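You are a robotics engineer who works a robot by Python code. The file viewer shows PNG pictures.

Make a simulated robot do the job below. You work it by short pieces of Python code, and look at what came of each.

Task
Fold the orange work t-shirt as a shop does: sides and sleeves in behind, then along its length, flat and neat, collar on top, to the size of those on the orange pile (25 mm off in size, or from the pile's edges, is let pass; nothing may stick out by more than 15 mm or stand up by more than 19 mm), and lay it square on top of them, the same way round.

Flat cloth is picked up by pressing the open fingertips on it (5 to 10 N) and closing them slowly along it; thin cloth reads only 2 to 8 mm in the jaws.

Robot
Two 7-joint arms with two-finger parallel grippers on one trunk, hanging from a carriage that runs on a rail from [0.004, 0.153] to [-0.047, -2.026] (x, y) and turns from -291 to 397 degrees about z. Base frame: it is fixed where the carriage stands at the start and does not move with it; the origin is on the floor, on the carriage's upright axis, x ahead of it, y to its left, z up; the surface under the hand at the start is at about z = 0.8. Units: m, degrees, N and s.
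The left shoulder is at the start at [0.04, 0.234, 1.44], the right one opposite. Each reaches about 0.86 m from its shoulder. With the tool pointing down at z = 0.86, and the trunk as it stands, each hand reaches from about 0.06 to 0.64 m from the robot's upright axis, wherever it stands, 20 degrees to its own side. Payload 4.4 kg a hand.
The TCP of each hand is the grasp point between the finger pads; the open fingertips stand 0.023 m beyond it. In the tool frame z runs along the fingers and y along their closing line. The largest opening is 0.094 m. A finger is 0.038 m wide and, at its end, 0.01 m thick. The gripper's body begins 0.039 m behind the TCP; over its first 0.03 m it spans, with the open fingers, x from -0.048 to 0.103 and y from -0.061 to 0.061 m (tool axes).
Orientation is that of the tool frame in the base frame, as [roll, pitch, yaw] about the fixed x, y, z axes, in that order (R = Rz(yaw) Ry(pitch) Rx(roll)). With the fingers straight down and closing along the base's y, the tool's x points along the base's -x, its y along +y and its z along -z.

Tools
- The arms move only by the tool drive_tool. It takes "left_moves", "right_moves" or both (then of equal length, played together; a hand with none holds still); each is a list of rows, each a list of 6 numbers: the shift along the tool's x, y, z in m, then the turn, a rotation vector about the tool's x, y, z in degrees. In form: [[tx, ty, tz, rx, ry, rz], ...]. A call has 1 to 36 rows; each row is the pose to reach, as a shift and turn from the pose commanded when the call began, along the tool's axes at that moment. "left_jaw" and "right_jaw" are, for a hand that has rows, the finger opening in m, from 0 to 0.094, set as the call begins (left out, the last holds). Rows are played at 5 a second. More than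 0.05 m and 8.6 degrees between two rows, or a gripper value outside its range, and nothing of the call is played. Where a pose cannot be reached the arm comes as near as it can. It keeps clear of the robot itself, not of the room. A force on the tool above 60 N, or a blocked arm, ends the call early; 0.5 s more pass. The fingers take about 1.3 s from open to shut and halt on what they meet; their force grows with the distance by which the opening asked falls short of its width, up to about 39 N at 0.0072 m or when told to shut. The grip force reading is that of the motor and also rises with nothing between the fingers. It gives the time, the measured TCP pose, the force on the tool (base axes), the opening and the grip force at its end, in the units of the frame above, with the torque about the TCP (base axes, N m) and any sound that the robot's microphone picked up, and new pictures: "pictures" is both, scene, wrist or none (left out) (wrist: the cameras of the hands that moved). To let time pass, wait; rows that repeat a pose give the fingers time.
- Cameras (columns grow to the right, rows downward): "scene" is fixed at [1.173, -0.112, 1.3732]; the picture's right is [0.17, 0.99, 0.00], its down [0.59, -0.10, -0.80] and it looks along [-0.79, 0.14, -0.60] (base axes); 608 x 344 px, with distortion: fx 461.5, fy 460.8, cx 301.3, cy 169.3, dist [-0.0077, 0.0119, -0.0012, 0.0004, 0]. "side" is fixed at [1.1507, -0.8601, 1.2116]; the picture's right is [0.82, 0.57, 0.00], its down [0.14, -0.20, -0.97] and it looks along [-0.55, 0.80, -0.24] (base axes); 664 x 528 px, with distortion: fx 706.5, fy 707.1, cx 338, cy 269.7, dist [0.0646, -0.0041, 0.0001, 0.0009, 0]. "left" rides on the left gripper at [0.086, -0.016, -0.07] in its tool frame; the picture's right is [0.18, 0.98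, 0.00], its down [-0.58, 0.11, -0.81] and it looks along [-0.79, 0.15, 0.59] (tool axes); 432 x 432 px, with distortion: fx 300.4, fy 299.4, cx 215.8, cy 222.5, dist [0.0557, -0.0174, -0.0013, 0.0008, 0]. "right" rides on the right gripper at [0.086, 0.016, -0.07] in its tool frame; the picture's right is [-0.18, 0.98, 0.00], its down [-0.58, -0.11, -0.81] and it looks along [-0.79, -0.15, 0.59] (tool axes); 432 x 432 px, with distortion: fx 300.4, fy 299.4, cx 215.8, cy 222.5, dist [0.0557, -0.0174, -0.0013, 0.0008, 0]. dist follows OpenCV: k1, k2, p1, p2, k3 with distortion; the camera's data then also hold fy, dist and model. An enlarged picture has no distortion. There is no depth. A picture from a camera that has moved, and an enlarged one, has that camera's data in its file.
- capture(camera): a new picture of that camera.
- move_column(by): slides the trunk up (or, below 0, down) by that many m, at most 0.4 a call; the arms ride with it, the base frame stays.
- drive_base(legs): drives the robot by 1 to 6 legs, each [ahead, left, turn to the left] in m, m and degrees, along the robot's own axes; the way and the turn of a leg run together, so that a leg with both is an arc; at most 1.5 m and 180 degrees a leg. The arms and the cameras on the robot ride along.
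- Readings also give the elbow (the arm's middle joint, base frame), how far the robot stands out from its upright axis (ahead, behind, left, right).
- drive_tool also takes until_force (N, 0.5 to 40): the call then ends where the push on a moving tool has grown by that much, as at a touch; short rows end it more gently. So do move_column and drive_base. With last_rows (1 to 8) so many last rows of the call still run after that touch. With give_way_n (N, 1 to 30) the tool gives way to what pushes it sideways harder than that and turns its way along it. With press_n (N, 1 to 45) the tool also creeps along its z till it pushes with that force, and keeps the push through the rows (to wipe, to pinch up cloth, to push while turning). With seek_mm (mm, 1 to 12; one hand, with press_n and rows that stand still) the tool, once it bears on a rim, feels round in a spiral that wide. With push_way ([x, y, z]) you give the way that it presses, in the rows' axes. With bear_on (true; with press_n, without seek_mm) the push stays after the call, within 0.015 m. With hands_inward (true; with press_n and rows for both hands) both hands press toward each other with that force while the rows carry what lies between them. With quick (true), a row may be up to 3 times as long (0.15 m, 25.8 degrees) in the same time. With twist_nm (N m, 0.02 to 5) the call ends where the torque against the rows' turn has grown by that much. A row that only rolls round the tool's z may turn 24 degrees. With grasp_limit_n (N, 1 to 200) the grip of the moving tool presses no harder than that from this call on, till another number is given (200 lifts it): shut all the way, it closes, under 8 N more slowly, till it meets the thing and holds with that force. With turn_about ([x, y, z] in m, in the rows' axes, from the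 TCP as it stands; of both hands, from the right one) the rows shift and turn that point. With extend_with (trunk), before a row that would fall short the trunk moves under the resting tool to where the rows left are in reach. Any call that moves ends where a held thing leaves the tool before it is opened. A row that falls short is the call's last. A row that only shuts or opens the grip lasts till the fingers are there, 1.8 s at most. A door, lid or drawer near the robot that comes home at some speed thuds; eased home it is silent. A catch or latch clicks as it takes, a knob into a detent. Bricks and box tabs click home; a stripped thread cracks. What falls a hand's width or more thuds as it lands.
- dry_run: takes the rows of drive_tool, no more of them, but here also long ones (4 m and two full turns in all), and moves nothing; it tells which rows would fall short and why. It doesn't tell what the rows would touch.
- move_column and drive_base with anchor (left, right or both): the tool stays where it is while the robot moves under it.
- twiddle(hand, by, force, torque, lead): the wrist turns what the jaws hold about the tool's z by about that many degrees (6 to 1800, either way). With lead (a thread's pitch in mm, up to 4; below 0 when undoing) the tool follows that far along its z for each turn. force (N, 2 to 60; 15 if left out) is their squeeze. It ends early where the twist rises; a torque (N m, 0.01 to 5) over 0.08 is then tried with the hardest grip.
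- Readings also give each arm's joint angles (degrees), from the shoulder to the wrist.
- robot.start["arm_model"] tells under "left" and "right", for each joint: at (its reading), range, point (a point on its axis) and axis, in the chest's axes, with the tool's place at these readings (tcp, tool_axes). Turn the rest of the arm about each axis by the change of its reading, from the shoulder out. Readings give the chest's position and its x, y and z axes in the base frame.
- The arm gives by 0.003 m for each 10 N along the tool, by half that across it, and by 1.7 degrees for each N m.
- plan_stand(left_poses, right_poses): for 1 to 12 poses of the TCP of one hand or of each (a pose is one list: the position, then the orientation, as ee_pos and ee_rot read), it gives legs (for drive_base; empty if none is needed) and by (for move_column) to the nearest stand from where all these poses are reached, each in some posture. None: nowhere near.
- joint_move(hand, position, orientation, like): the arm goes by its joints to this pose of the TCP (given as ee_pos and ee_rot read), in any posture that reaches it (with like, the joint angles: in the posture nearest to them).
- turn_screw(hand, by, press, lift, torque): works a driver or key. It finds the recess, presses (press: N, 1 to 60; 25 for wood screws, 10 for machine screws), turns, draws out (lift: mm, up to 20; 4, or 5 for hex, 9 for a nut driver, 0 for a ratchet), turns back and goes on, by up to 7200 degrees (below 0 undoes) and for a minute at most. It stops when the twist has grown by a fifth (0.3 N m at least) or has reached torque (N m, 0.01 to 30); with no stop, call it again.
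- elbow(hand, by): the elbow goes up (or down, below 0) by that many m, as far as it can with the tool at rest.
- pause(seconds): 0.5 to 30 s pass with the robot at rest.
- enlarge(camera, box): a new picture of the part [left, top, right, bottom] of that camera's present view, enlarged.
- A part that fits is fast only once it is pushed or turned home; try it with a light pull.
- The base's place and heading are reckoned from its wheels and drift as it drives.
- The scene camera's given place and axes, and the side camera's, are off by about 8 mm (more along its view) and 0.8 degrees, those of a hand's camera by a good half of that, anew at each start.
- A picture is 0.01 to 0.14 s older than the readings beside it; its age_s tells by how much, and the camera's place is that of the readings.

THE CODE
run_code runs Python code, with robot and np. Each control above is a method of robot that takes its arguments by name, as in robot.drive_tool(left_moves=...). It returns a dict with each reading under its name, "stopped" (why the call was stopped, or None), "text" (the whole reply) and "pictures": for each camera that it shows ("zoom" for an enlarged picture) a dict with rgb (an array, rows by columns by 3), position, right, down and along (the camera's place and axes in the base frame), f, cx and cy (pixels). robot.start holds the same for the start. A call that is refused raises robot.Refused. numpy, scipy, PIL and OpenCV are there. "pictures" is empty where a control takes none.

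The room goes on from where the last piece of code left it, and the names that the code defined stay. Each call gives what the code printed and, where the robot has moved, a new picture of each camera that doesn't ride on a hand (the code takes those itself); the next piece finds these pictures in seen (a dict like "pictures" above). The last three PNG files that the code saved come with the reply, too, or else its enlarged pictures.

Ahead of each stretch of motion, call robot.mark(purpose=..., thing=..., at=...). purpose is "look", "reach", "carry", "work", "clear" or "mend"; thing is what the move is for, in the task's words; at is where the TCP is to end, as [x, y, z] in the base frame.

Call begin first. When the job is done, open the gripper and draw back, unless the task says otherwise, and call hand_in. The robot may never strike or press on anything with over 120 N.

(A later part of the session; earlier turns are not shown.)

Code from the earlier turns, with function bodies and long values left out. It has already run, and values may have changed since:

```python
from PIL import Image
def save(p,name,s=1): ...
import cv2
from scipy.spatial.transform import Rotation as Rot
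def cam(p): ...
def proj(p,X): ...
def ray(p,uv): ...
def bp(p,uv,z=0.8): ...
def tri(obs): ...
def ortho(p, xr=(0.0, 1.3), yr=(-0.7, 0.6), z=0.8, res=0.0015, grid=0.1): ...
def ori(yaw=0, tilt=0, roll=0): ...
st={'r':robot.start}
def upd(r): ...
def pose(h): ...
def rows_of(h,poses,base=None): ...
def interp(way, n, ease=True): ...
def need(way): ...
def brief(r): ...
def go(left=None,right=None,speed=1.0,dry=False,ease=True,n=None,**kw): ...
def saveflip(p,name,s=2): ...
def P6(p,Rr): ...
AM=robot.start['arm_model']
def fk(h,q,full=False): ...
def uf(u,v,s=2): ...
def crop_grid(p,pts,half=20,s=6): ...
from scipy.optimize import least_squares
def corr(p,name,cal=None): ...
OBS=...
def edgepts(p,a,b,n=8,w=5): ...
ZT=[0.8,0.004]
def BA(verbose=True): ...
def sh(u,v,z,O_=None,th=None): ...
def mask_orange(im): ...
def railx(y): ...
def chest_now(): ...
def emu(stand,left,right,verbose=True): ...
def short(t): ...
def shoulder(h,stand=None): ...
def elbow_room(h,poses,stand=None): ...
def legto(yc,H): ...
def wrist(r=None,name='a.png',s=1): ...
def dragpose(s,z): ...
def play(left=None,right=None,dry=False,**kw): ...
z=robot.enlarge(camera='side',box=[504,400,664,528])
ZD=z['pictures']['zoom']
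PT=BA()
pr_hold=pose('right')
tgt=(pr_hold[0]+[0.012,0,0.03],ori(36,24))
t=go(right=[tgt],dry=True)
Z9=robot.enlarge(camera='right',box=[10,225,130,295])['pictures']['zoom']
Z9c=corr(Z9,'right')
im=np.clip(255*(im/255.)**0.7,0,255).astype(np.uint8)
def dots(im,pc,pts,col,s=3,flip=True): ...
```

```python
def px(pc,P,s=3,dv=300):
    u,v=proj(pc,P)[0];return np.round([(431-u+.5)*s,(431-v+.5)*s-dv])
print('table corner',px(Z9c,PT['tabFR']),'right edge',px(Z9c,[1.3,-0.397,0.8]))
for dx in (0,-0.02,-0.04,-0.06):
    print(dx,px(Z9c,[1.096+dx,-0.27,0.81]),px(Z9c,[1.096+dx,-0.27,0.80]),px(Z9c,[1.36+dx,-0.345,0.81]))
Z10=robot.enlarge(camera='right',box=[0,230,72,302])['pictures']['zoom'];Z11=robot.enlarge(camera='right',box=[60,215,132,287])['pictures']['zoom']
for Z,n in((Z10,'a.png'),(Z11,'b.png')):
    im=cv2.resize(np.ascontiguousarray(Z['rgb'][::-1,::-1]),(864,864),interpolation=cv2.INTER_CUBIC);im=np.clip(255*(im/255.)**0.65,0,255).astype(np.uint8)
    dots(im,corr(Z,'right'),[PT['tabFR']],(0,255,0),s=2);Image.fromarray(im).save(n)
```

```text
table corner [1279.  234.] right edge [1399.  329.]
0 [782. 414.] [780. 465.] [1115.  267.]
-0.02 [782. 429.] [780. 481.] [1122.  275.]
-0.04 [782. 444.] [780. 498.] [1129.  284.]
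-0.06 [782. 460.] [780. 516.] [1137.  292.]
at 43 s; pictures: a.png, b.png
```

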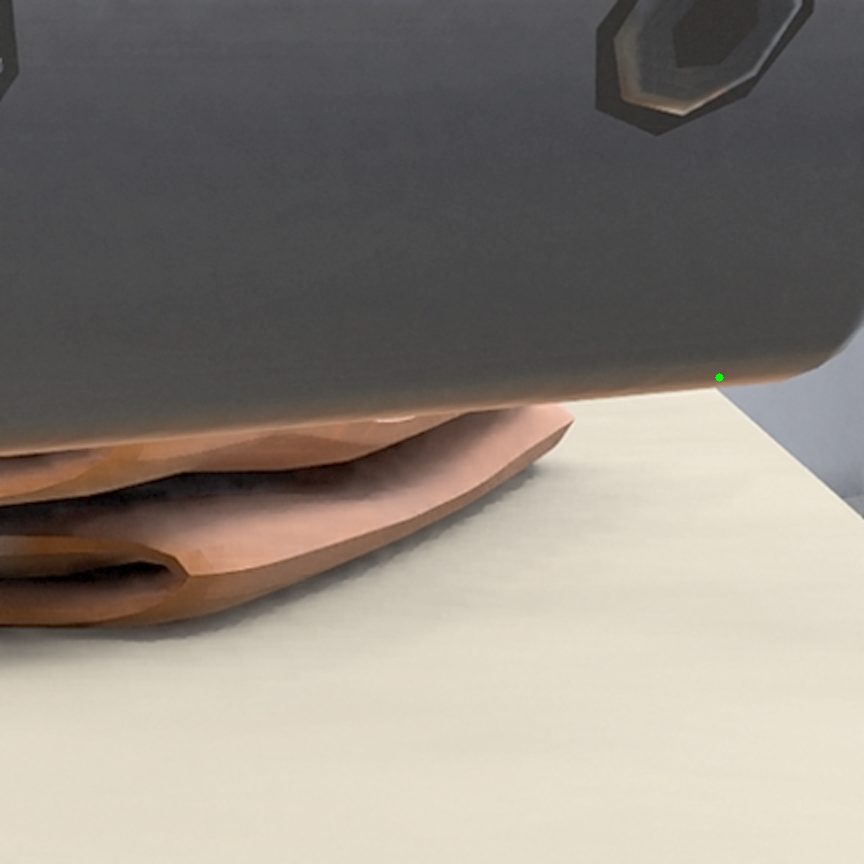

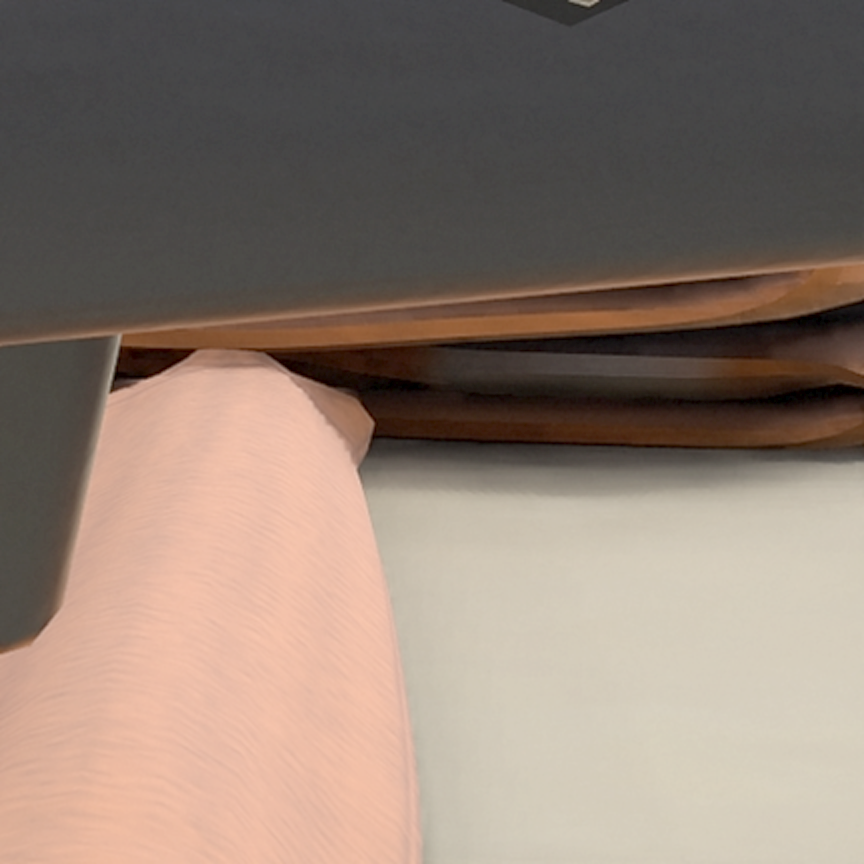

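```python
ZD2=robot.enlarge(camera='side',box=[554,440,664,528])['pictures']['zoom'];save(ZD2,'a.png',1.5)
print(bp(corr(ZD,'side'),[(985/1.5,450/1.5),(983/1.5,580/1.5)],0.82))
r=upd(robot.pause(seconds=1));print(r['text'][:900])
```

```text
[[ 1.04624906 -0.09069835  0.82      ]
 [ 1.05452337 -0.13615552  0.82      ]]
time_s: 44.1
left_ee_pos: [0.4156, 0.1389, 0.848]
left_ee_rot: [179.8, -0.1, -106.5]
left_ft_force: [2.5, -1.3, 0.7]
left_mean force: [2.47, -1.37, 0.68]
left_torque: [-0.02, 0.18, 0.24]
left_opening: 0.0048
left_grasp_force: 11.8
left_joint angles: [5.4, 17.3, 2.4, 74.9, 17.2, -81.9, 67.3]
left_elbow: [0.101, 0.095, 1.087]
right_ee_pos: [0.4654, -0.2148, 0.8772]
right_ee_rot: [-180.0, 23.8, -143.7]
right_ft_force: [0.8, 3.1, 1.4]
right_mean force: [0.75, 3.04, 1.46]
right_torque: [-0.07, 0.15, 0.13]
right_opening: 0.004
right_grasp_force: 39.1
right_joint angles: [35.4, 9.2, -77.9, 70.5, 25.3, -53.2, 32.1]
right_elbow: [0.254, -0.517, 1.138]
trunk travel left (down, up): [-0.577, 0.193]
robot x, y, heading: [-0.0042, -0.2533, -0.4]
stands out: [0.51, 0.09, 0.44, 0.34]
chest position: [-0.0059, -0.2505, 1.4396]
chest axes: [[1.0, -0.008, 0.0002], [0.008, 1.0, 0.0], [-0.0002, 0.0, 1.0]]
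s
at 44 s; pictures: scene, side, a.png
```

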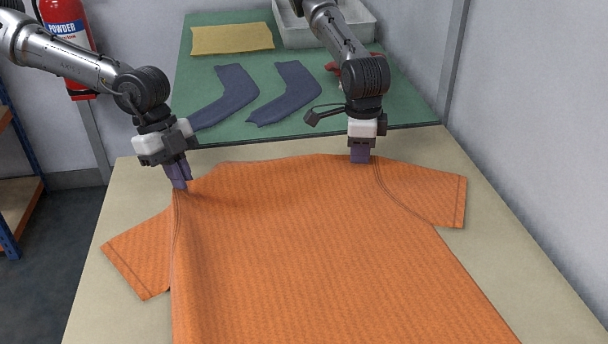

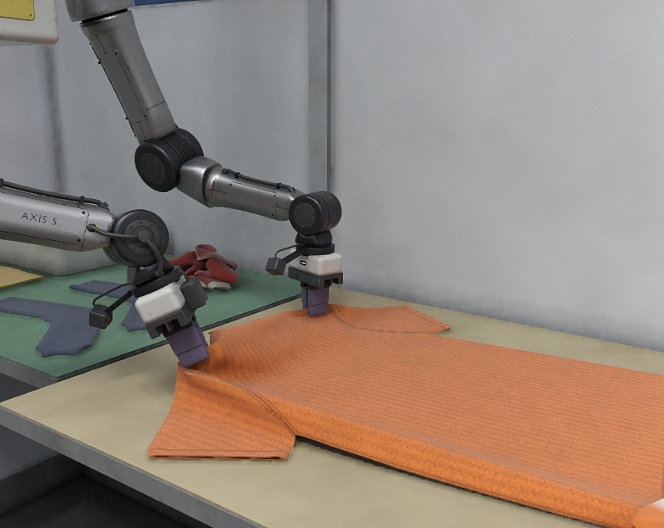

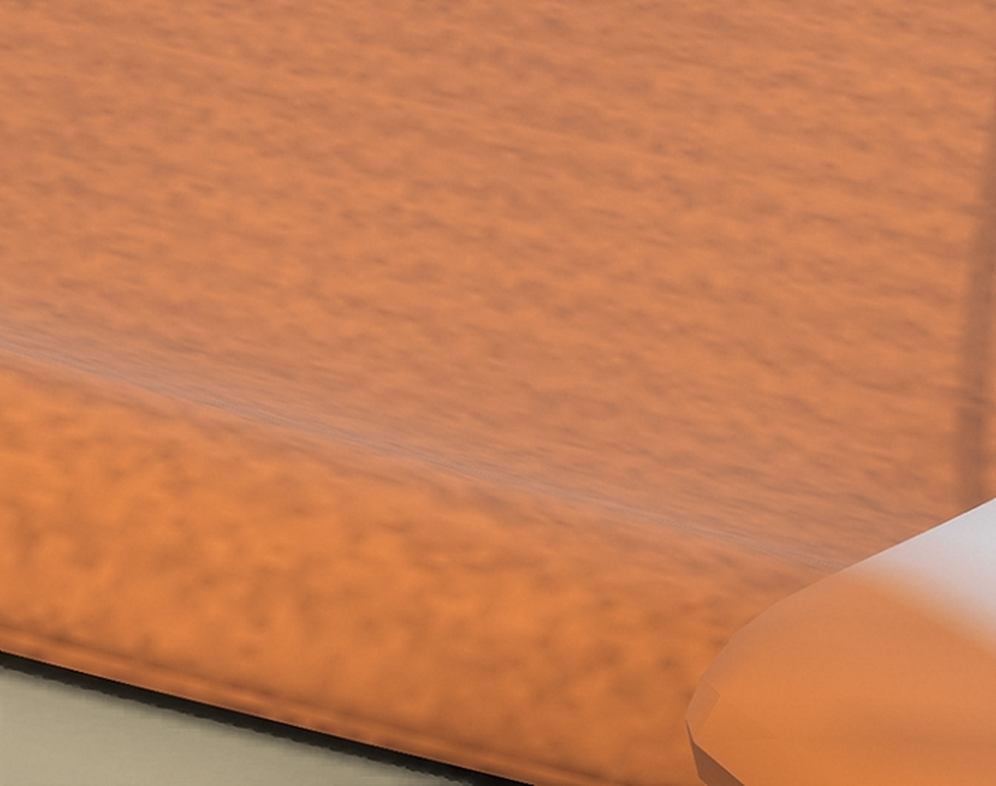

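```python
def oriV(az=0,tilt=75):
    # closing line in the upright plane; fingers point along azimuth az, tilted from straight down; camera on the right (-y) side
    return Rot.from_euler('z',az,degrees=True)*Rot.from_euler('y',-tilt,degrees=True)*ori(90)
def tcp_for_lower_tip(tip,Rr,opening=0.094):
    y=Rr.apply([0,1,0]);s=-1 if y[2]>0 else 1
    return np.array(tip)-Rr.apply([0,s*(opening/2+0.005),0.023])
for (yc,H,zs) in [(-0.09,-58,1.07),(-0.13,-58,1.07),(-0.1,-65,1.07),(-0.13,-65,1.07)]:
  for xt,xr in ((1.03,0.42),(1.06,0.36)):
    o=oriV(-10,75);p=tcp_for_lower_tip([xt,-0.15,0.832],o)
    print((yc,H,zs),xt,short(emu((yc,H,zs),[([0.65,0.05,1.0],oriV(-5,30)),([0.85,-0.1,0.95],oriV(-10,65)),(p,o)],[([xr,-0.35,0.9],ori(110)),([xr,-0.25,0.85],ori(110)),([xr,-0.2,0.835],ori(115))],False)))
```

```text
(-0.09, -58, 1.07) 1.03 right hand would fall short: row 3 (row 3: joint 2 at its end (1 is at the shoulder); short by 0.053 m and 5.0 degrees; no clear posture reaches the l
(-0.09, -58, 1.07) 1.06 every row is in reach
(-0.13, -58, 1.07) 1.03 right hand would fall short: row 2, 3 (row 2: joint 2 at its end (1 is at the shoulder); short by 0.05 m and 0.0 degrees; no clear posture reaches the
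(-0.13, -58, 1.07) 1.06 right hand would fall short: row 3 (row 3: joint 2 at its end (1 is at the shoulder); short by 0.024 m and 2.0 degrees; no clear posture reaches the l
(-0.1, -65, 1.07) 1.03 right hand would fall short: row 1, 2, 3 (row 1: joint 2 at its end (1 is at the shoulder); short by 0.012 m and 3.0 degrees; no clear posture reaches
(-0.1, -65, 1.07) 1.06 right hand would fall short: row 2, 3 (row 2: joint 2 at its end (1 is at the shoulder); short by 0.004 m and 0.0 degrees; no clear posture reaches th
(-0.13, -65, 1.07) 1.03 right hand would fall short: row 1, 2, 3 (row 1: joint 2 at its end (1 is at the shoulder); short by 0.027 m and 8.0 degrees; no clear posture reaches
(-0.13, -65, 1.07) 1.06 right hand would fall short: row 2, 3 (row 2: joint 2 at its end (1 is at the shoulder); short by 0.038 m and 0.0 degrees; no clear posture reaches th
at 44 s; pictures: scene, side
```

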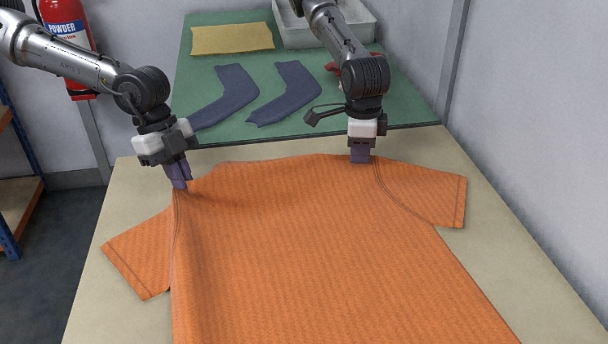

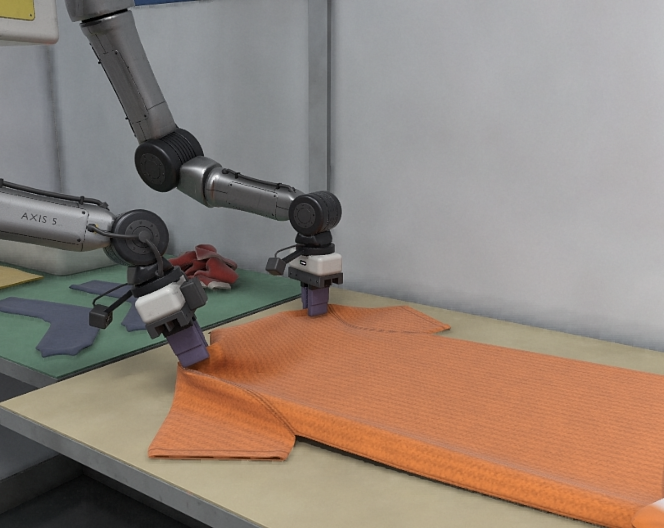

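```python
for (yc,H,zs) in [(-0.05,-58,1.07),(-0.05,-52,1.07),(-0.09,-52,1.07),(-0.09,-48,1.07),(-0.13,-48,1.07),(-0.13,-44,1.07)]:
  for xt,xr in ((1.025,0.42),(1.045,0.42),(1.025,0.34)):
    o=oriV(-10,75);p=tcp_for_lower_tip([xt,-0.15,0.832],o)
    print((yc,H,zs),xt,xr,emu((yc,H,zs),[([0.65,0.05,1.0],oriV(-5,30)),([0.85,-0.1,0.95],oriV(-10,65)),(p,o)],[([xr,-0.35,0.9],ori(110)),([xr,-0.25,0.85],ori(110)),([xr,-0.2,0.835],ori(115))],False)[:120])
```

```text
(-0.05, -58, 1.07) 1.025 0.42 right hand would fall short: row 3 (row 3: joint 2 at its end (1 is at the shoulder); short by 0.013 m and 1.0 degrees; 
(-0.05, -58, 1.07) 1.045 0.42 right hand would fall short: row 3 (row 3: joint 2 at its end (1 is at the shoulder); short by 0.012 m and 1.0 degrees; 
(-0.05, -58, 1.07) 1.025 0.34 every row is in reach
(-0.05, -52, 1.07) 1.025 0.42 every row is in reach
(-0.05, -52, 1.07) 1.045 0.42 left hand would fall short: row 3 (row 3: the arm is stretched; short by 0.01 m and 0.0 degrees; the last pose is in rea
(-0.05, -52, 1.07) 1.025 0.34 every row is in reach
(-0.09, -52, 1.07) 1.025 0.42 every row is in reach
(-0.09, -52, 1.07) 1.045 0.42 every row is in reach
(-0.09, -52, 1.07) 1.025 0.34 every row is in reach
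(-0.09, -48, 1.07) 1.025 0.42 every row is in reach
(-0.09, -48, 1.07) 1.045 0.42 left hand would fall short: row 3 (row 3: the arm is stretched; short by 0.012 m and 1.0 degrees; the last pose is in re
(-0.09, -48, 1.07) 1.025 0.34 every row is in reach
(-0.13, -48, 1.07) 1.025 0.42 every row is in reach
(-0.13, -48, 1.07) 1.045 0.42 left hand would fall short: row 3 (row 3: the arm is stretched; short by 0.005 m and 0.0 degrees; the last pose is in re
(-0.13, -48, 1.07) 1.025 0.34 every row is in reach
(-0.13, -44, 1.07) 1.025 0.42 every row is in reach
(-0.13, -44, 1.07) 1.045 0.42 left hand would fall short: row 3 (row 3: the arm is stretched; short by 0.017 m and 1.0 degrees; no clear posture reach
(-0.13, -44, 1.07) 1.025 0.34 every row is in reach
at 44 s; pictures: scene, side
```

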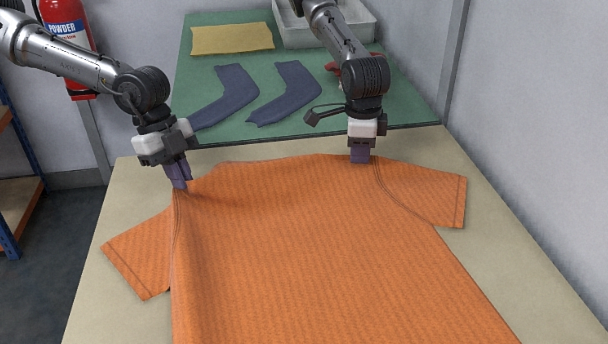

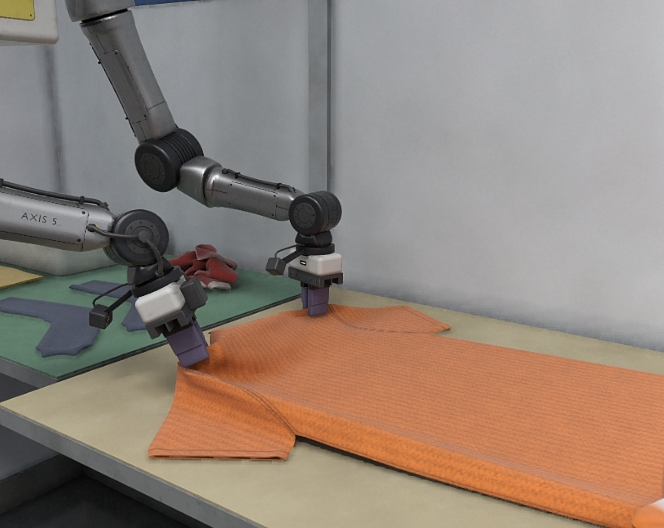

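```python
pl,Rl=pose('left');pr,Rr_=pose('right')
wr=interp([(pr,Rr_),(np.array([0.468,-0.216,0.845]),ori(116))],12)+interp([(np.array([0.468,-0.216,0.845]),ori(116)),(np.array([0.419,-0.207,0.842]),ori(116))],5)
wl=[(pl,Rl)]*12+interp([(pl,Rl),(np.array([0.386,0.146,0.835]),ori(73))],5)
robot.mark(purpose='carry',thing='orange work t-shirt (draw it within reach)',at=[0.419,-0.207,0.842])
if play(wl,wr,dry=True):
    r=play(wl,wr)
    ZD3=robot.enlarge(camera='side',box=[504,400,664,528])['pictures']['zoom'];save(ZD3,'a.png',1.5)
```

```text
every row is in reach
Traceback (most recent call last):
  File "code32", line 7, in <module>
    r=play(wl,wr)
  File "code24", line 13, in play
    r=upd(robot.drive_tool(**args,**kw));brief(r);return r
          ~~~~~~~~~~~~~~~~^^^^^^^^^^^^^
Refused: row 6 steps farther than a row can; nothing moved
at 44 s; pictures: scene, side
```

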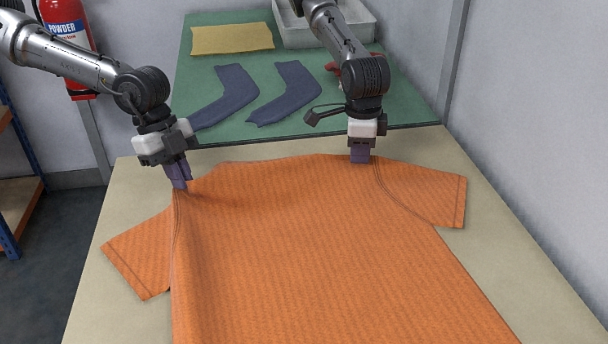

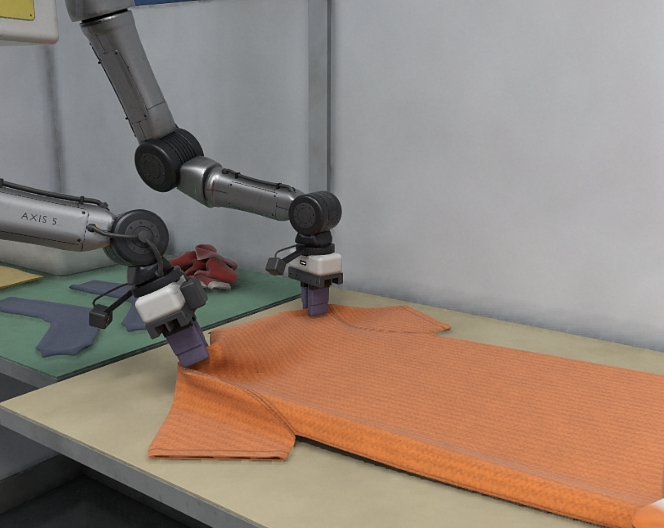

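```python
wr=interp([(pr,Rr_),(np.array([0.468,-0.216,0.845]),ori(116))],13)+interp([(np.array([0.468,-0.216,0.845]),ori(116)),(np.array([0.419,-0.207,0.842]),ori(116))],5)
wl=[(pl,Rl)]*13+interp([(pl,Rl),(np.array([0.386,0.146,0.835]),ori(73))],5)
r=play(wl,wr)
ZD3=robot.enlarge(camera='side',box=[504,400,664,528])['pictures']['zoom'];save(ZD3,'a.png',1.5)
```

```text
stopped: None t 48.2
left [0.3856, 0.1468, 0.8348] [179.8, 0.0, -107.0] F [2.7, -0.4, 0.9] open 0.0048 grip 11.6 q [1.1, 17.8, 3.5, 77.0, 18.0, -80.0, 66.2] elb [0.074, 0.1, 1.084]
right [0.4189, -0.2071, 0.8423] [179.9, -0.2, -64.0] F [2.1, 1.3, 0.3] open 0.004 grip 38.8 q [46.4, 0.1, -100.1, 57.1, 54.3, -61.4, -46.0] elb [0.3, -0.457, 1.177]
base [-0.0042, -0.2533, -0.4] chest [-0.0059, -0.2505, 1.4393]
at 48 s; pictures: scene, side, a.png
```

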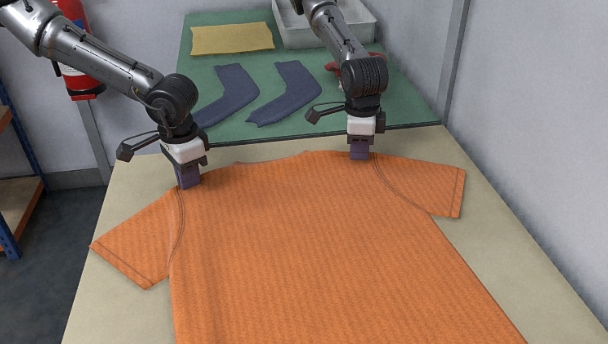

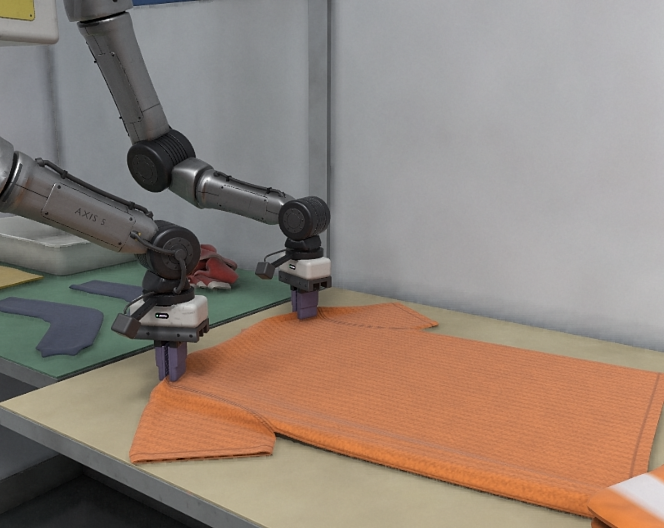

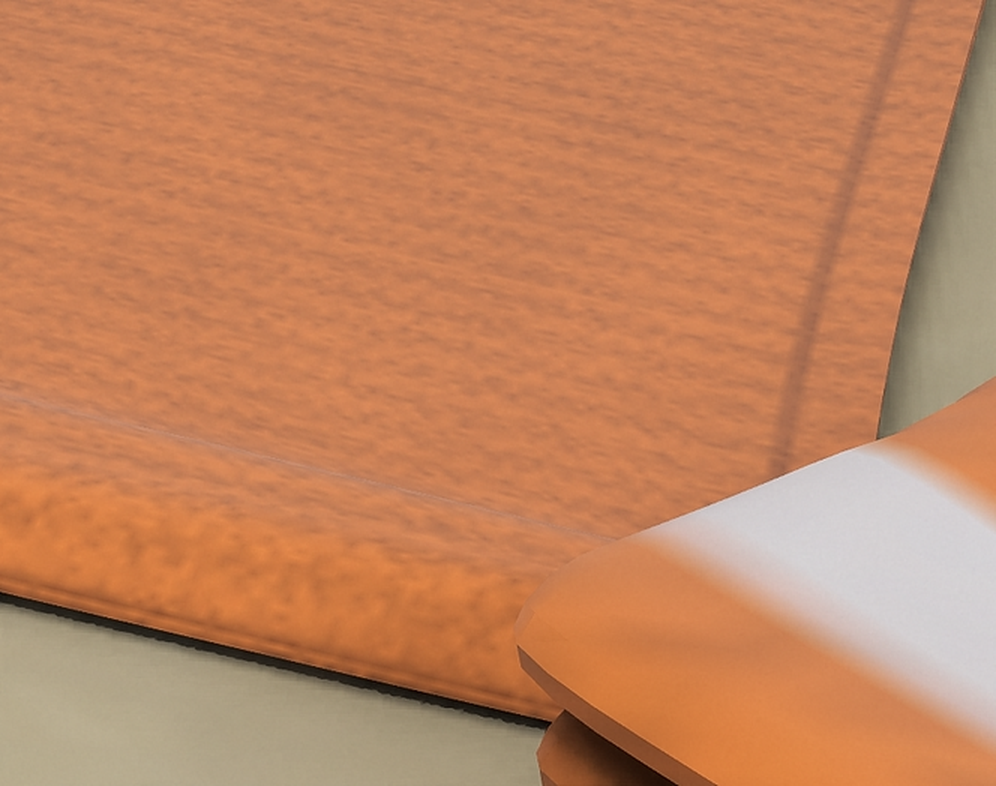

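```python
Zc=corr(ZD3,'side')
print('T corner',bp(Zc,[(518/1.5,650/1.5)],0.848),'T edge',bp(Zc,[(650/1.5,530/1.5),(880/1.5,441/1.5),(995/1.5,380/1.5)],0.857),'M corner',bp(Zc,[(538/1.5,755/1.5)],0.829))
def stand_now():
    c,Rc=chest_now();return (c[1],np.degrees(Rc.as_rotvec()[2]),c[2])
def swivels(h,p,Rr,stand,q0=None,angs=range(0,151,15)):
    c=np.array([railx(stand[0]),stand[0],stand[2]]);Rc=Rot.from_euler('z',stand[1],degrees=True)
    pc=Rc.inv().apply(np.array(p)-c);Ac=(Rc.inv()*Rr);S=np.array(AM[h]['point'][1]);W=pc-0.162*Ac.apply([0,0,1]);d=np.linalg.norm(W-S);n=(W-S)/d
    a=(0.3758**2-0.327**2+d*d)/(2*d);rad=np.sqrt(max(0.3758**2-a*a,0));C=S+a*n
    e1=np.array([0,0,-1.])+n*n[2];e1/=np.linalg.norm(e1);e2=np.cross(e1,n)*(-1 if h=='left' else 1)
    q=np.array(q0 if q0 is not None else st['r'][h+'_joint angles'],float);rg=np.array(AM[h]['range'])
    for an in angs:
        E=C+rad*(e1*np.cos(np.radians(an))+e2*np.sin(np.radians(an)))
        def f(q):
            P,A,pts=fk(h,q,True);return np.r_[P-pc,0.2*(Rot.from_matrix(A)*Ac.inv()).as_rotvec(),pts[3]-E,0.001*min(q[3]-10,0)]
        q=least_squares(f,q).x;ok=np.all((q>rg[:,0])&(q<rg[:,1]))
        print(' ',h,an,'ok ' if ok else 'lim',q.round(0),'elbow',(c+Rc.apply(E)).round(3))
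S_=(-0.09,-52,1.075)
swivels('right',[0.419,-0.207,0.842],ori(116),S_)
swivels('left',[0.92,-0.10,0.94],oriV(-10,70),S_,angs=range(0,121,30))
```

```text
T corner [[ 1.0082553  -0.24903828  0.848     ]] T edge [[ 1.01880567 -0.21900702  0.857     ]
 [ 1.0417466  -0.1702206   0.857     ]
 [ 1.05282735 -0.13853743  0.857     ]] M corner [[ 1.01153454 -0.24420044  0.829     ]]
  right 0 lim [  30.  -39.  -47.   77.    0. -124. -110.] elbow [ 0.134 -0.236  0.846]
  right 15 lim [  39.  -33.  -54.   77.   18. -123.  -98.] elbow [ 0.14  -0.285  0.852]
  right 30 lim [  47.  -29.  -62.   77.   34. -119.  -88.] elbow [ 0.147 -0.331  0.871]
  right 45 lim [  56.  -25.  -70.   77.   49. -112.  -80.] elbow [ 0.155 -0.37   0.901]
  right 60 ok  [  65.  -23.  -79.   77.   62. -104.  -74.] elbow [ 0.163 -0.4    0.941]
  right 75 ok  [ 75. -22. -88.  77.  74. -95. -70.] elbow [ 0.17  -0.418  0.987]
  right 90 ok  [ 84. -22. -96.  77.  85. -85. -69.] elbow [ 0.177 -0.424  1.036]
  right 105 lim [  93.  -24. -105.   77.   97.  -75.  -69.] elbow [ 0.182 -0.417  1.085]
  right 120 lim [ 102.  -26. -113.   77.  109.  -65.  -71.] elbow [ 0.186 -0.398  1.131]
  right 135 lim [ 111.  -30. -121.   77.  122.  -56.  -76.] elbow [ 0.187 -0.367  1.171]
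  right 150 lim [ 119.  -35. -129.   77.  139.  -49.  -84.] elbow [ 0.187 -0.327  1.201]
  left 0 ok  [ 37.  28.  33.  80.   0. -55.  90.] elbow [ 0.491 -0.026  0.833]
  left 30 ok  [ 28.  45.  14.  80.   8. -54. 115.] elbow [0.511 0.073 0.859]
  left 60 ok  [ 26.  63.  -9.  80.  14. -50. 140.] elbow [0.534 0.143 0.932]
  left 90 ok  [ 58.  78. -64.  80.  17. -44. 167.] elbow [0.552 0.167 1.031]
  left 120 lim [ 125.   71. -153.   80.   17.  -38.  197.] elbow [0.561 0.138 1.13 ]
at 48 s; pictures: none, as the robot has not moved
```

```python
pl,Rl=pose('left')
way=[(pl,Rl),(pl+[0,0,0.07],Rl),(np.array([0.55,0.09,1.1]),oriV(-10,25)),(np.array([0.78,0.0,1.29]),oriV(-10,65))]
wl=[(pl,Rl)]*3+interp(way,int(np.ceil(need(way)*1.33)))
print(len(wl),elbow_room('left',wl),elbow_room('left',wl[-1:],(-0.08,-50,1.44)))
if play(wl,dry=True):
    robot.mark(purpose='mend',thing='hem caught on the orange pile',at=[0.78,0.0,1.29])
    r=play(wl,left_jaw=0.094)
    if not r['stopped']:
        r=upd(robot.drive_base(legs=[legto(-0.08,-50)],anchor='both'));brief(r)
```

```text
21 reach max 0.606, elbow y max 0.297, z min 1.068 reach max 0.439, elbow y max 0.304, z min 1.124
every row is in reach
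stopped: None t 54.5
left [0.7784, -0.0014, 1.291] [-114.9, 0.0, -100.2] F [-0.2, -1.7, 1.3] open 0.0936 grip 0.1 q [49.1, 4.0, 1.8, 71.7, 15.7, -57.2, 76.5] elb [0.339, 0.008, 1.219]
right [0.419, -0.2069, 0.842] [179.9, -0.2, -64.0] F [1.4, 1.9, 0.5] open 0.0038 grip 38.5 q [46.4, 0.0, -100.1, 56.9, 54.4, -61.3, -46.1] elb [0.3, -0.457, 1.177]
base [-0.0042, -0.2533, -0.4] chest [-0.006, -0.2505, 1.4395]
stopped: None t 59.2
left [0.7771, 0.0035, 1.2903] [-114.7, -0.1, -100.0] F [0.9, -2.7, 0.8] open 0.0936 grip 0.0 q [32.6, 16.6, 18.2, 97.9, 10.8, -68.7, 85.3] elb [0.376, 0.044, 1.155]
right [0.4196, -0.2047, 0.8422] [-179.9, 0.1, -63.6] F [1.7, -0.8, -0.5] open 0.0038 grip 39.1 q [44.4, -15.6, -102.4, 40.0, 57.0, -59.7, -71.4] elb [0.208, -0.38, 1.183]
base [-0.0018, -0.1622, -24.8] chest [-0.004, -0.1673, 1.4391]
at 59 s; pictures: scene, side
```

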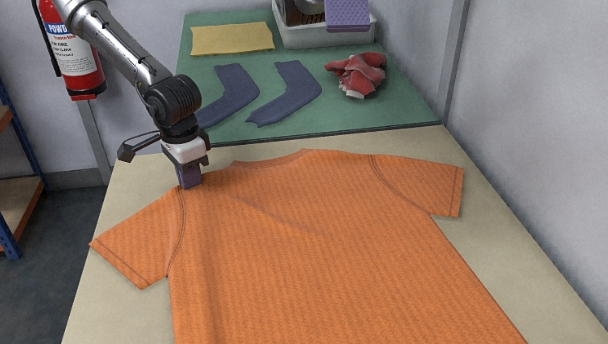

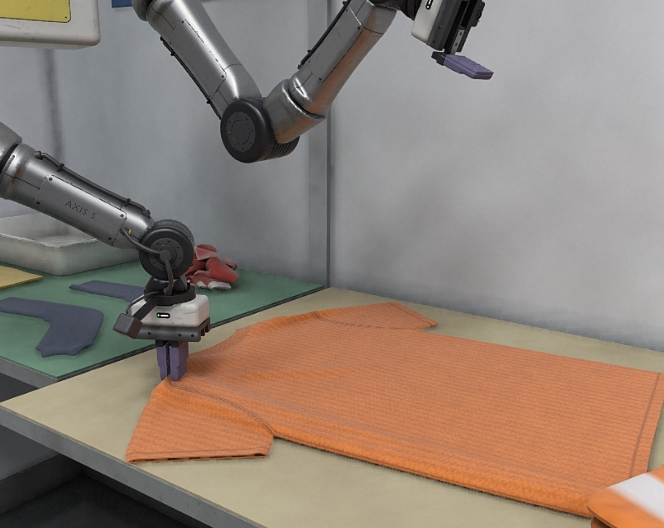

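```python
S_=(-0.08,-50,1.075)
def ride(p,Rr,sa,sb):
    ca=np.array([railx(sa[0]),sa[0],sa[2]]);cb=np.array([railx(sb[0]),sb[0],sb[2]]);T=Rot.from_euler('z',sb[1]-sa[1],degrees=True)
    return cb+T.apply(np.array(p)-ca),T*Rr
o=oriV(-10,72);pfin=tcp_for_lower_tip([0.985,-0.145,0.875],o)
pL=ride(pfin,o,S_,stand_now());print(pfin,pL[0],elbow_room('left',[(pfin,o)],S_),elbow_room('left',interp([pose('left'),pL],10)))
swivels('right',*pose('right'),(stand_now()[0],-25,1.075),angs=range(15,106,15))
swivels('right',*pose('right'),S_,angs=range(45,106,15))
t=go(left=[pL],dry=True)
```

```text
[ 0.97928278 -0.1439919   0.93156233] [0.91077127 0.19332799 1.29566233] reach max 0.650, elbow y max 0.084, z min 0.893 reach max 0.650, elbow y max 0.271, z min 1.158
  right 15 lim [  37.  -20.  -47.   93.   20. -131.  -79.] elbow [ 0.201 -0.356  0.814]
  right 30 lim [  45.  -14.  -56.   93.   37. -125.  -67.] elbow [ 0.224 -0.407  0.837]
  right 45 lim [  54.   -9.  -65.   93.   52. -117.  -57.] elbow [ 0.246 -0.449  0.873]
  right 60 ok  [  64.   -5.  -75.   93.   64. -107.  -50.] elbow [ 0.266 -0.481  0.921]
  right 75 ok  [ 74.  -3. -85.  93.  74. -96. -46.] elbow [ 0.281 -0.5    0.976]
  right 90 ok  [ 84.  -3. -96.  93.  84. -85. -44.] elbow [ 0.292 -0.504  1.035]
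  right 105 ok  [  94.   -5. -106.   93.   94.  -73.  -44.] elbow [ 0.296 -0.494  1.095]
  right 45 ok  [  56.  -22.  -69.   79.   50. -112.  -80.] elbow [ 0.158 -0.37   0.898]
  right 60 ok  [  65.  -20.  -78.   79.   63. -104.  -74.] elbow [ 0.166 -0.401  0.939]
  right 75 ok  [ 75. -19. -87.  79.  74. -95. -70.] elbow [ 0.174 -0.42   0.986]
  right 90 ok  [ 84. -19. -96.  79.  85. -85. -68.] elbow [ 0.18  -0.426  1.036]
  right 105 ok  [  93.  -21. -105.   79.   96.  -75.  -68.] elbow [ 0.186 -0.419  1.086]
7 every row is in reach
at 59 s; pictures: scene, side
```

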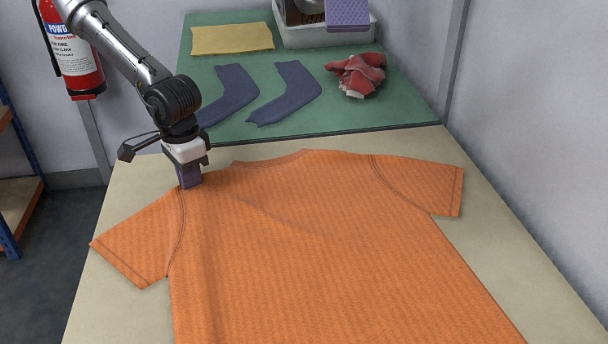

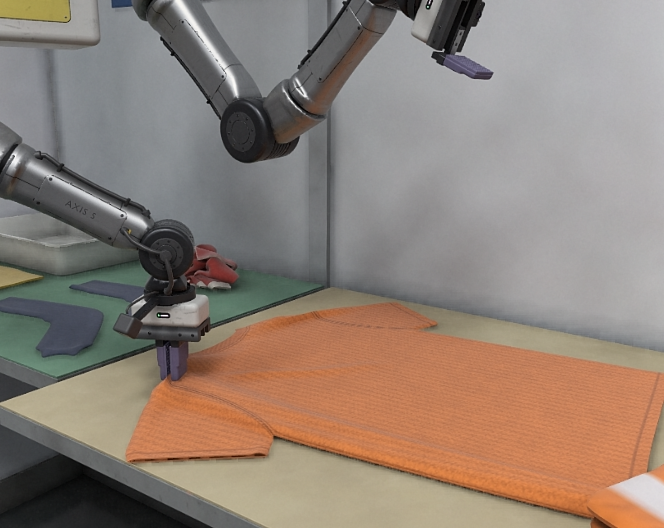

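```python
robot.mark(purpose='mend',thing='hem caught on the orange pile',at=[float(x) for x in pfin])
r=go(left=[pL])
if not r['stopped']:
    r=upd(robot.move_column(by=1.075-r['chest position'][2],anchor='right'));brief(r)
if not r['stopped'] and r['left_elbow'][2]>0.87:
    r=upd(robot.drive_base(legs=[legto(-0.08,-50)],anchor='right'));brief(r)
L6,R6=wrist(s=1.3)
```

```text
stopped: None t 61.4
left [0.9106, 0.193, 1.2956] [-108.1, 0.1, -74.6] F [0.8, -3.5, 1.2] open 0.0936 grip 0.0 q [51.5, 27.2, 25.6, 54.9, -8.0, -39.2, 92.8] elb [0.455, 0.081, 1.258]
right [0.4195, -0.2047, 0.8422] [-179.9, 0.1, -63.6] F [1.4, 0.0, 0.7] open 0.0038 grip 38.8 q [44.4, -15.6, -102.4, 40.0, 57.0, -59.7, -71.4] elb [0.208, -0.38, 1.183]
base [-0.0018, -0.1622, -24.8] chest [-0.004, -0.1675, 1.4392]
stopped: None t 67.5
left [0.91, 0.1931, 0.9318] [-108.1, 0.1, -74.5] F [1.0, -3.5, -0.3] open 0.0936 grip 0.0 q [51.1, 27.8, 24.5, 55.2, -7.6, -39.5, 93.9] elb [0.454, 0.084, 0.893]
right [0.42, -0.2047, 0.8428] [-179.9, 0.1, -63.6] F [0.8, -0.4, 0.4] open 0.0038 grip 39.5 q [73.5, -3.2, -84.4, 93.4, 73.9, -97.1, -46.4] elb [0.281, -0.499, 0.972]
base [-0.0018, -0.1621, -24.8] chest [-0.004, -0.1673, 1.075]
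stopped: None t 71.9
left [0.979, -0.1485, 0.9313] [-108.1, 0.1, -99.6] F [-1.5, -2.8, 0.5] open 0.0936 grip 0.0 q [51.2, 27.8, 24.5, 54.9, -7.6, -39.4, 93.9] elb [0.52, -0.054, 0.893]
right [0.4196, -0.2035, 0.842] [-179.7, 0.1, -63.4] F [1.3, -1.0, 0.9] open 0.0036 grip 38.5 q [74.6, -19.5, -87.2, 78.5, 74.1, -94.5, -69.4] elb [0.176, -0.422, 0.986]
base [-0.0051, -0.0897, -50.0] chest [-0.002, -0.0876, 1.075]
at 72 s; pictures: scene, side, a.png
```

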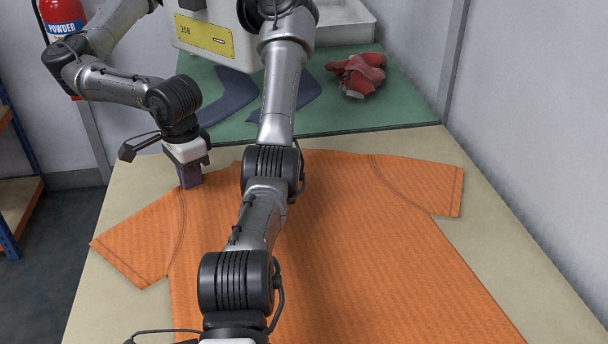

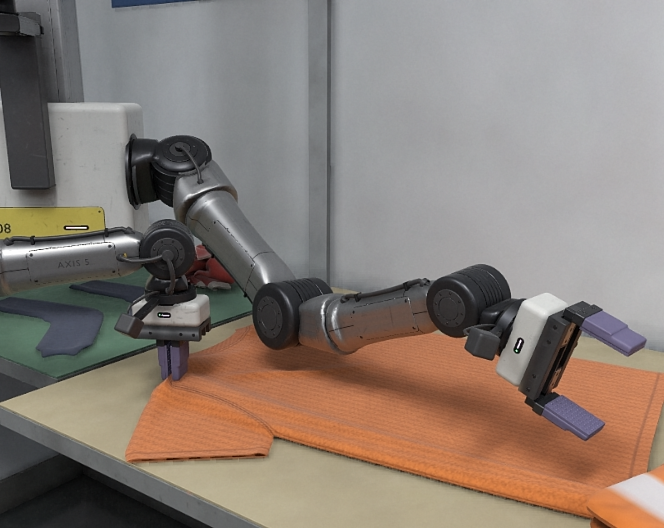

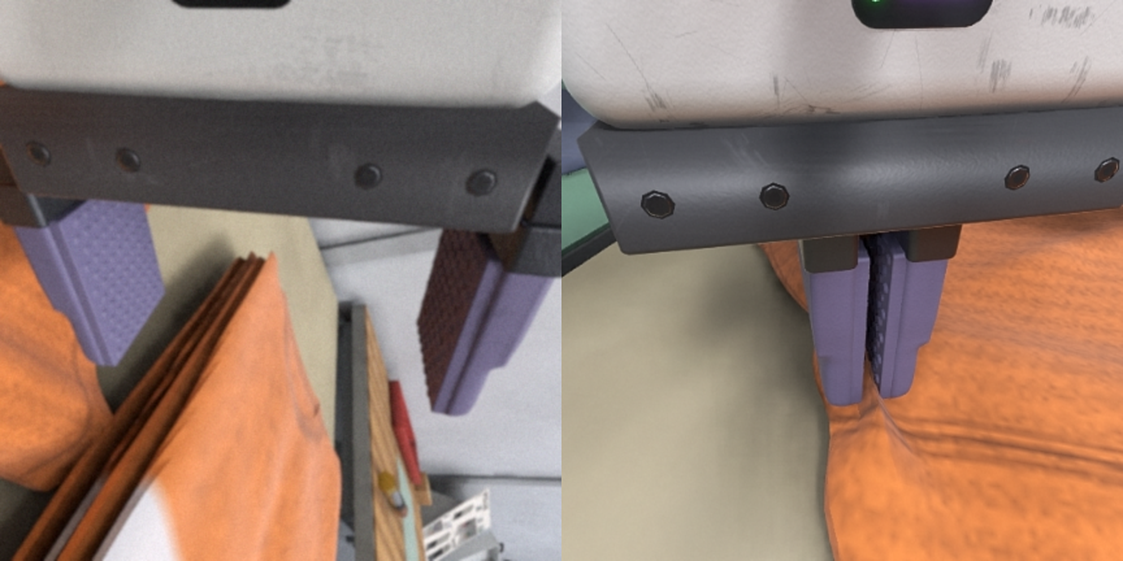

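```python
Z12=robot.enlarge(camera='left',box=[252,0,432,180])['pictures']['zoom']
def upright(p,name,s=2,g=0.75,k=None):
    im=p['rgb'];dn=np.array([-p['right'][2],-p['down'][2]]) # where down points in the picture
    k={0:0,1:3,2:2,3:1}[int(np.round(np.arctan2(dn[0],dn[1])/(np.pi/2)))%4] if k is None else k
    im=np.ascontiguousarray(np.rot90(im,k));im=cv2.resize(im,None,fx=s,fy=s,interpolation=cv2.INTER_CUBIC)
    Image.fromarray(np.clip(255*(im/255.)**g,0,255).astype(np.uint8)).save(name);return k
print(upright(Z12,'a.png'))
Image.fromarray(np.hstack([ortho(corr(L6,'left'),xr=(0.92,1.22),yr=(-0.25,0.1),z=z,res=0.0006,grid=0.05) for z in(0.822,0.85)])).save('b.png')
```

```text
3
at 74 s; pictures: a.png, b.png
```

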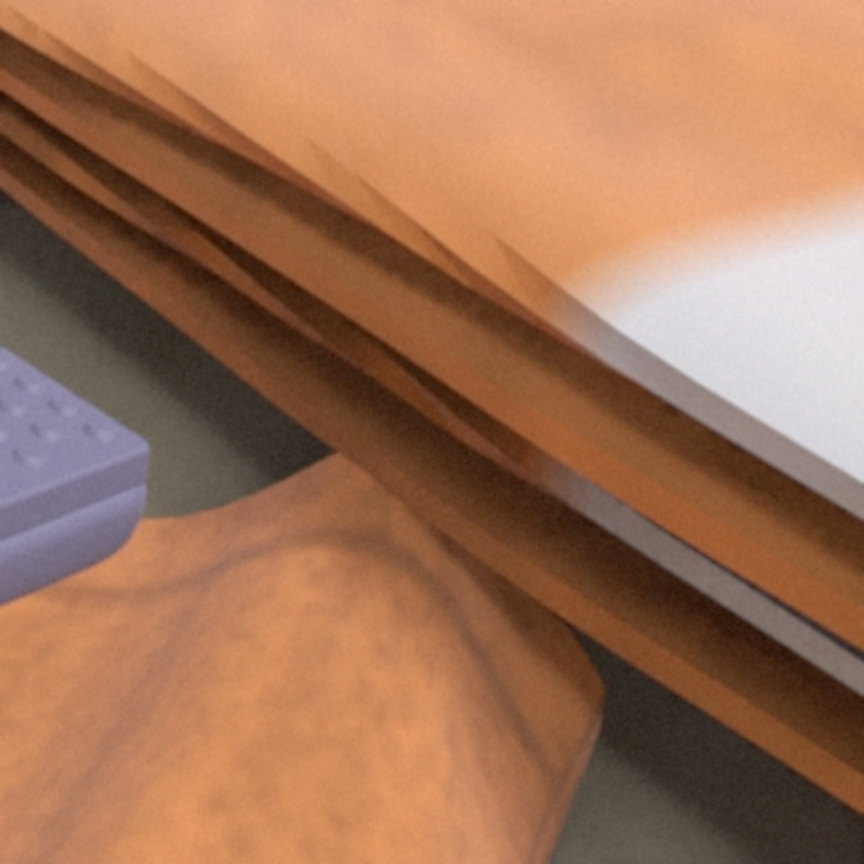

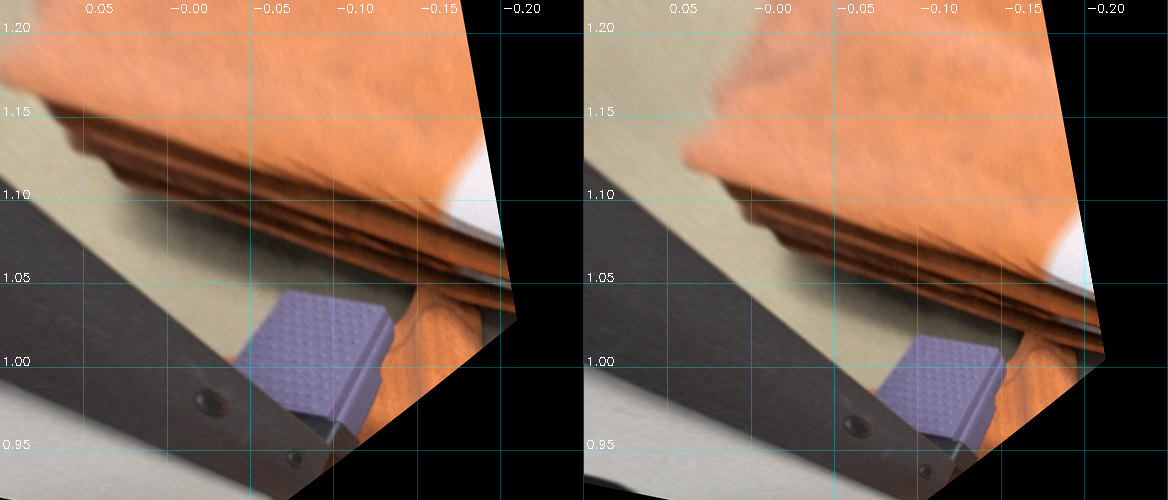

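```python
o=oriV(-14,78);tip=np.array([1.036,-0.150,0.831]);p=tcp_for_lower_tip(tip,o);p1=tcp_for_lower_tip(tip+[-0.025,0.004,0.004],o)
print(p,elbow_room('left',interp([pose('left'),(p1,o),(p,o)],10)))
t=go(left=[(p1,o),(p,o)],dry=True,n=7)
if 'every' in t['text']:
    robot.mark(purpose='mend',thing='hem caught on the orange pile (hold the pile back)',at=[float(x) for x in p])
    r=go(left=[(p1,o),(p,o)],n=7,pictures='wrist');upright(r['pictures']['left'],'a.png')
```

```text
[ 1.02466114 -0.1471729   0.88664564] reach max 0.700, elbow y max 0.077, z min 0.892
7 every row is in reach
stopped: None t 76.8
left [1.0248, -0.1476, 0.8869] [-102.0, 0.1, -104.2] F [-2.0, -2.4, 1.0] open 0.0936 grip 0.1 q [62.8, 35.0, 14.0, 20.0, 11.9, -10.1, 80.0] elb [0.554, -0.04, 0.964]
right [0.4199, -0.2033, 0.8421] [-179.7, 0.1, -63.4] F [1.0, 1.1, 0.4] open 0.0036 grip 39.1 q [74.6, -19.5, -87.2, 78.5, 74.1, -94.5, -69.4] elb [0.176, -0.422, 0.986]
base [-0.0051, -0.0897, -50.0] chest [-0.0018, -0.0873, 1.075]
at 77 s; pictures: scene, side, a.png
```

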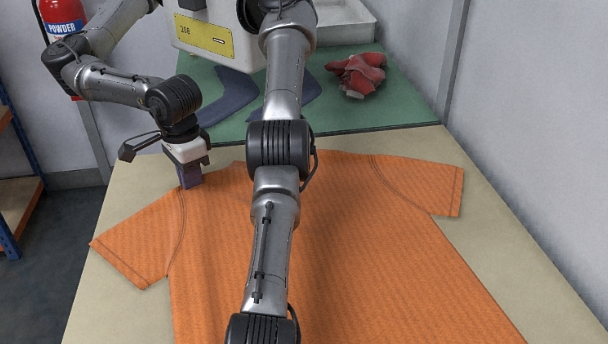

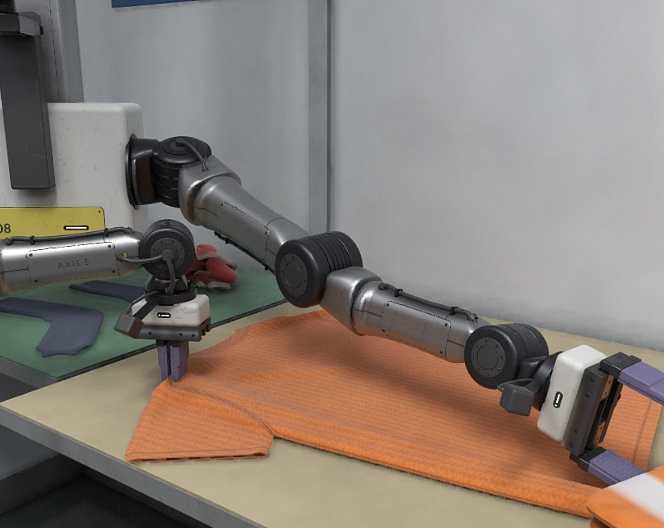

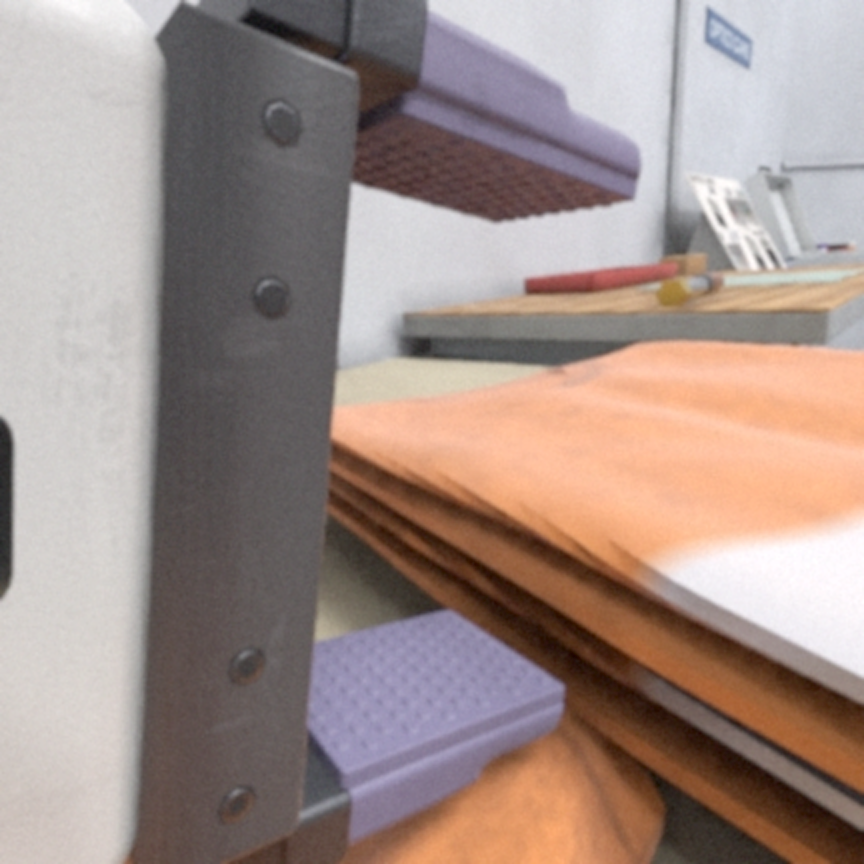

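```python
pr,Rr_=pose('right');tg=pr+[-0.05,-0.002,0]
robot.mark(purpose='mend',thing='hem caught on the orange pile (pull it free)',at=[float(x) for x in tg])
r=go(right=[(tg,Rr_)],n=8,ease=False,until_force=14)
L7=robot.capture(camera='left')['pictures']['left'];upright(L7,'a.png')
```

```text
stopped: None t 79.4
left [1.0245, -0.1481, 0.8867] [-102.4, 0.0, -104.4] F [-6.3, -2.7, 1.5] open 0.0938 grip 0.1 q [62.5, 34.9, 14.0, 20.5, 12.2, -10.9, 80.0] elb [0.554, -0.04, 0.962]
right [0.3716, -0.2051, 0.8422] [-179.4, -0.1, -63.4] F [7.4, 0.1, -0.3] open 0.0036 grip 39.4 q [73.5, -13.9, -87.7, 91.8, 73.7, -96.1, -62.1] elb [0.157, -0.453, 0.975]
base [-0.0051, -0.0897, -50.0] chest [-0.0016, -0.0872, 1.075]
at 79 s; pictures: scene, side, a.png
```

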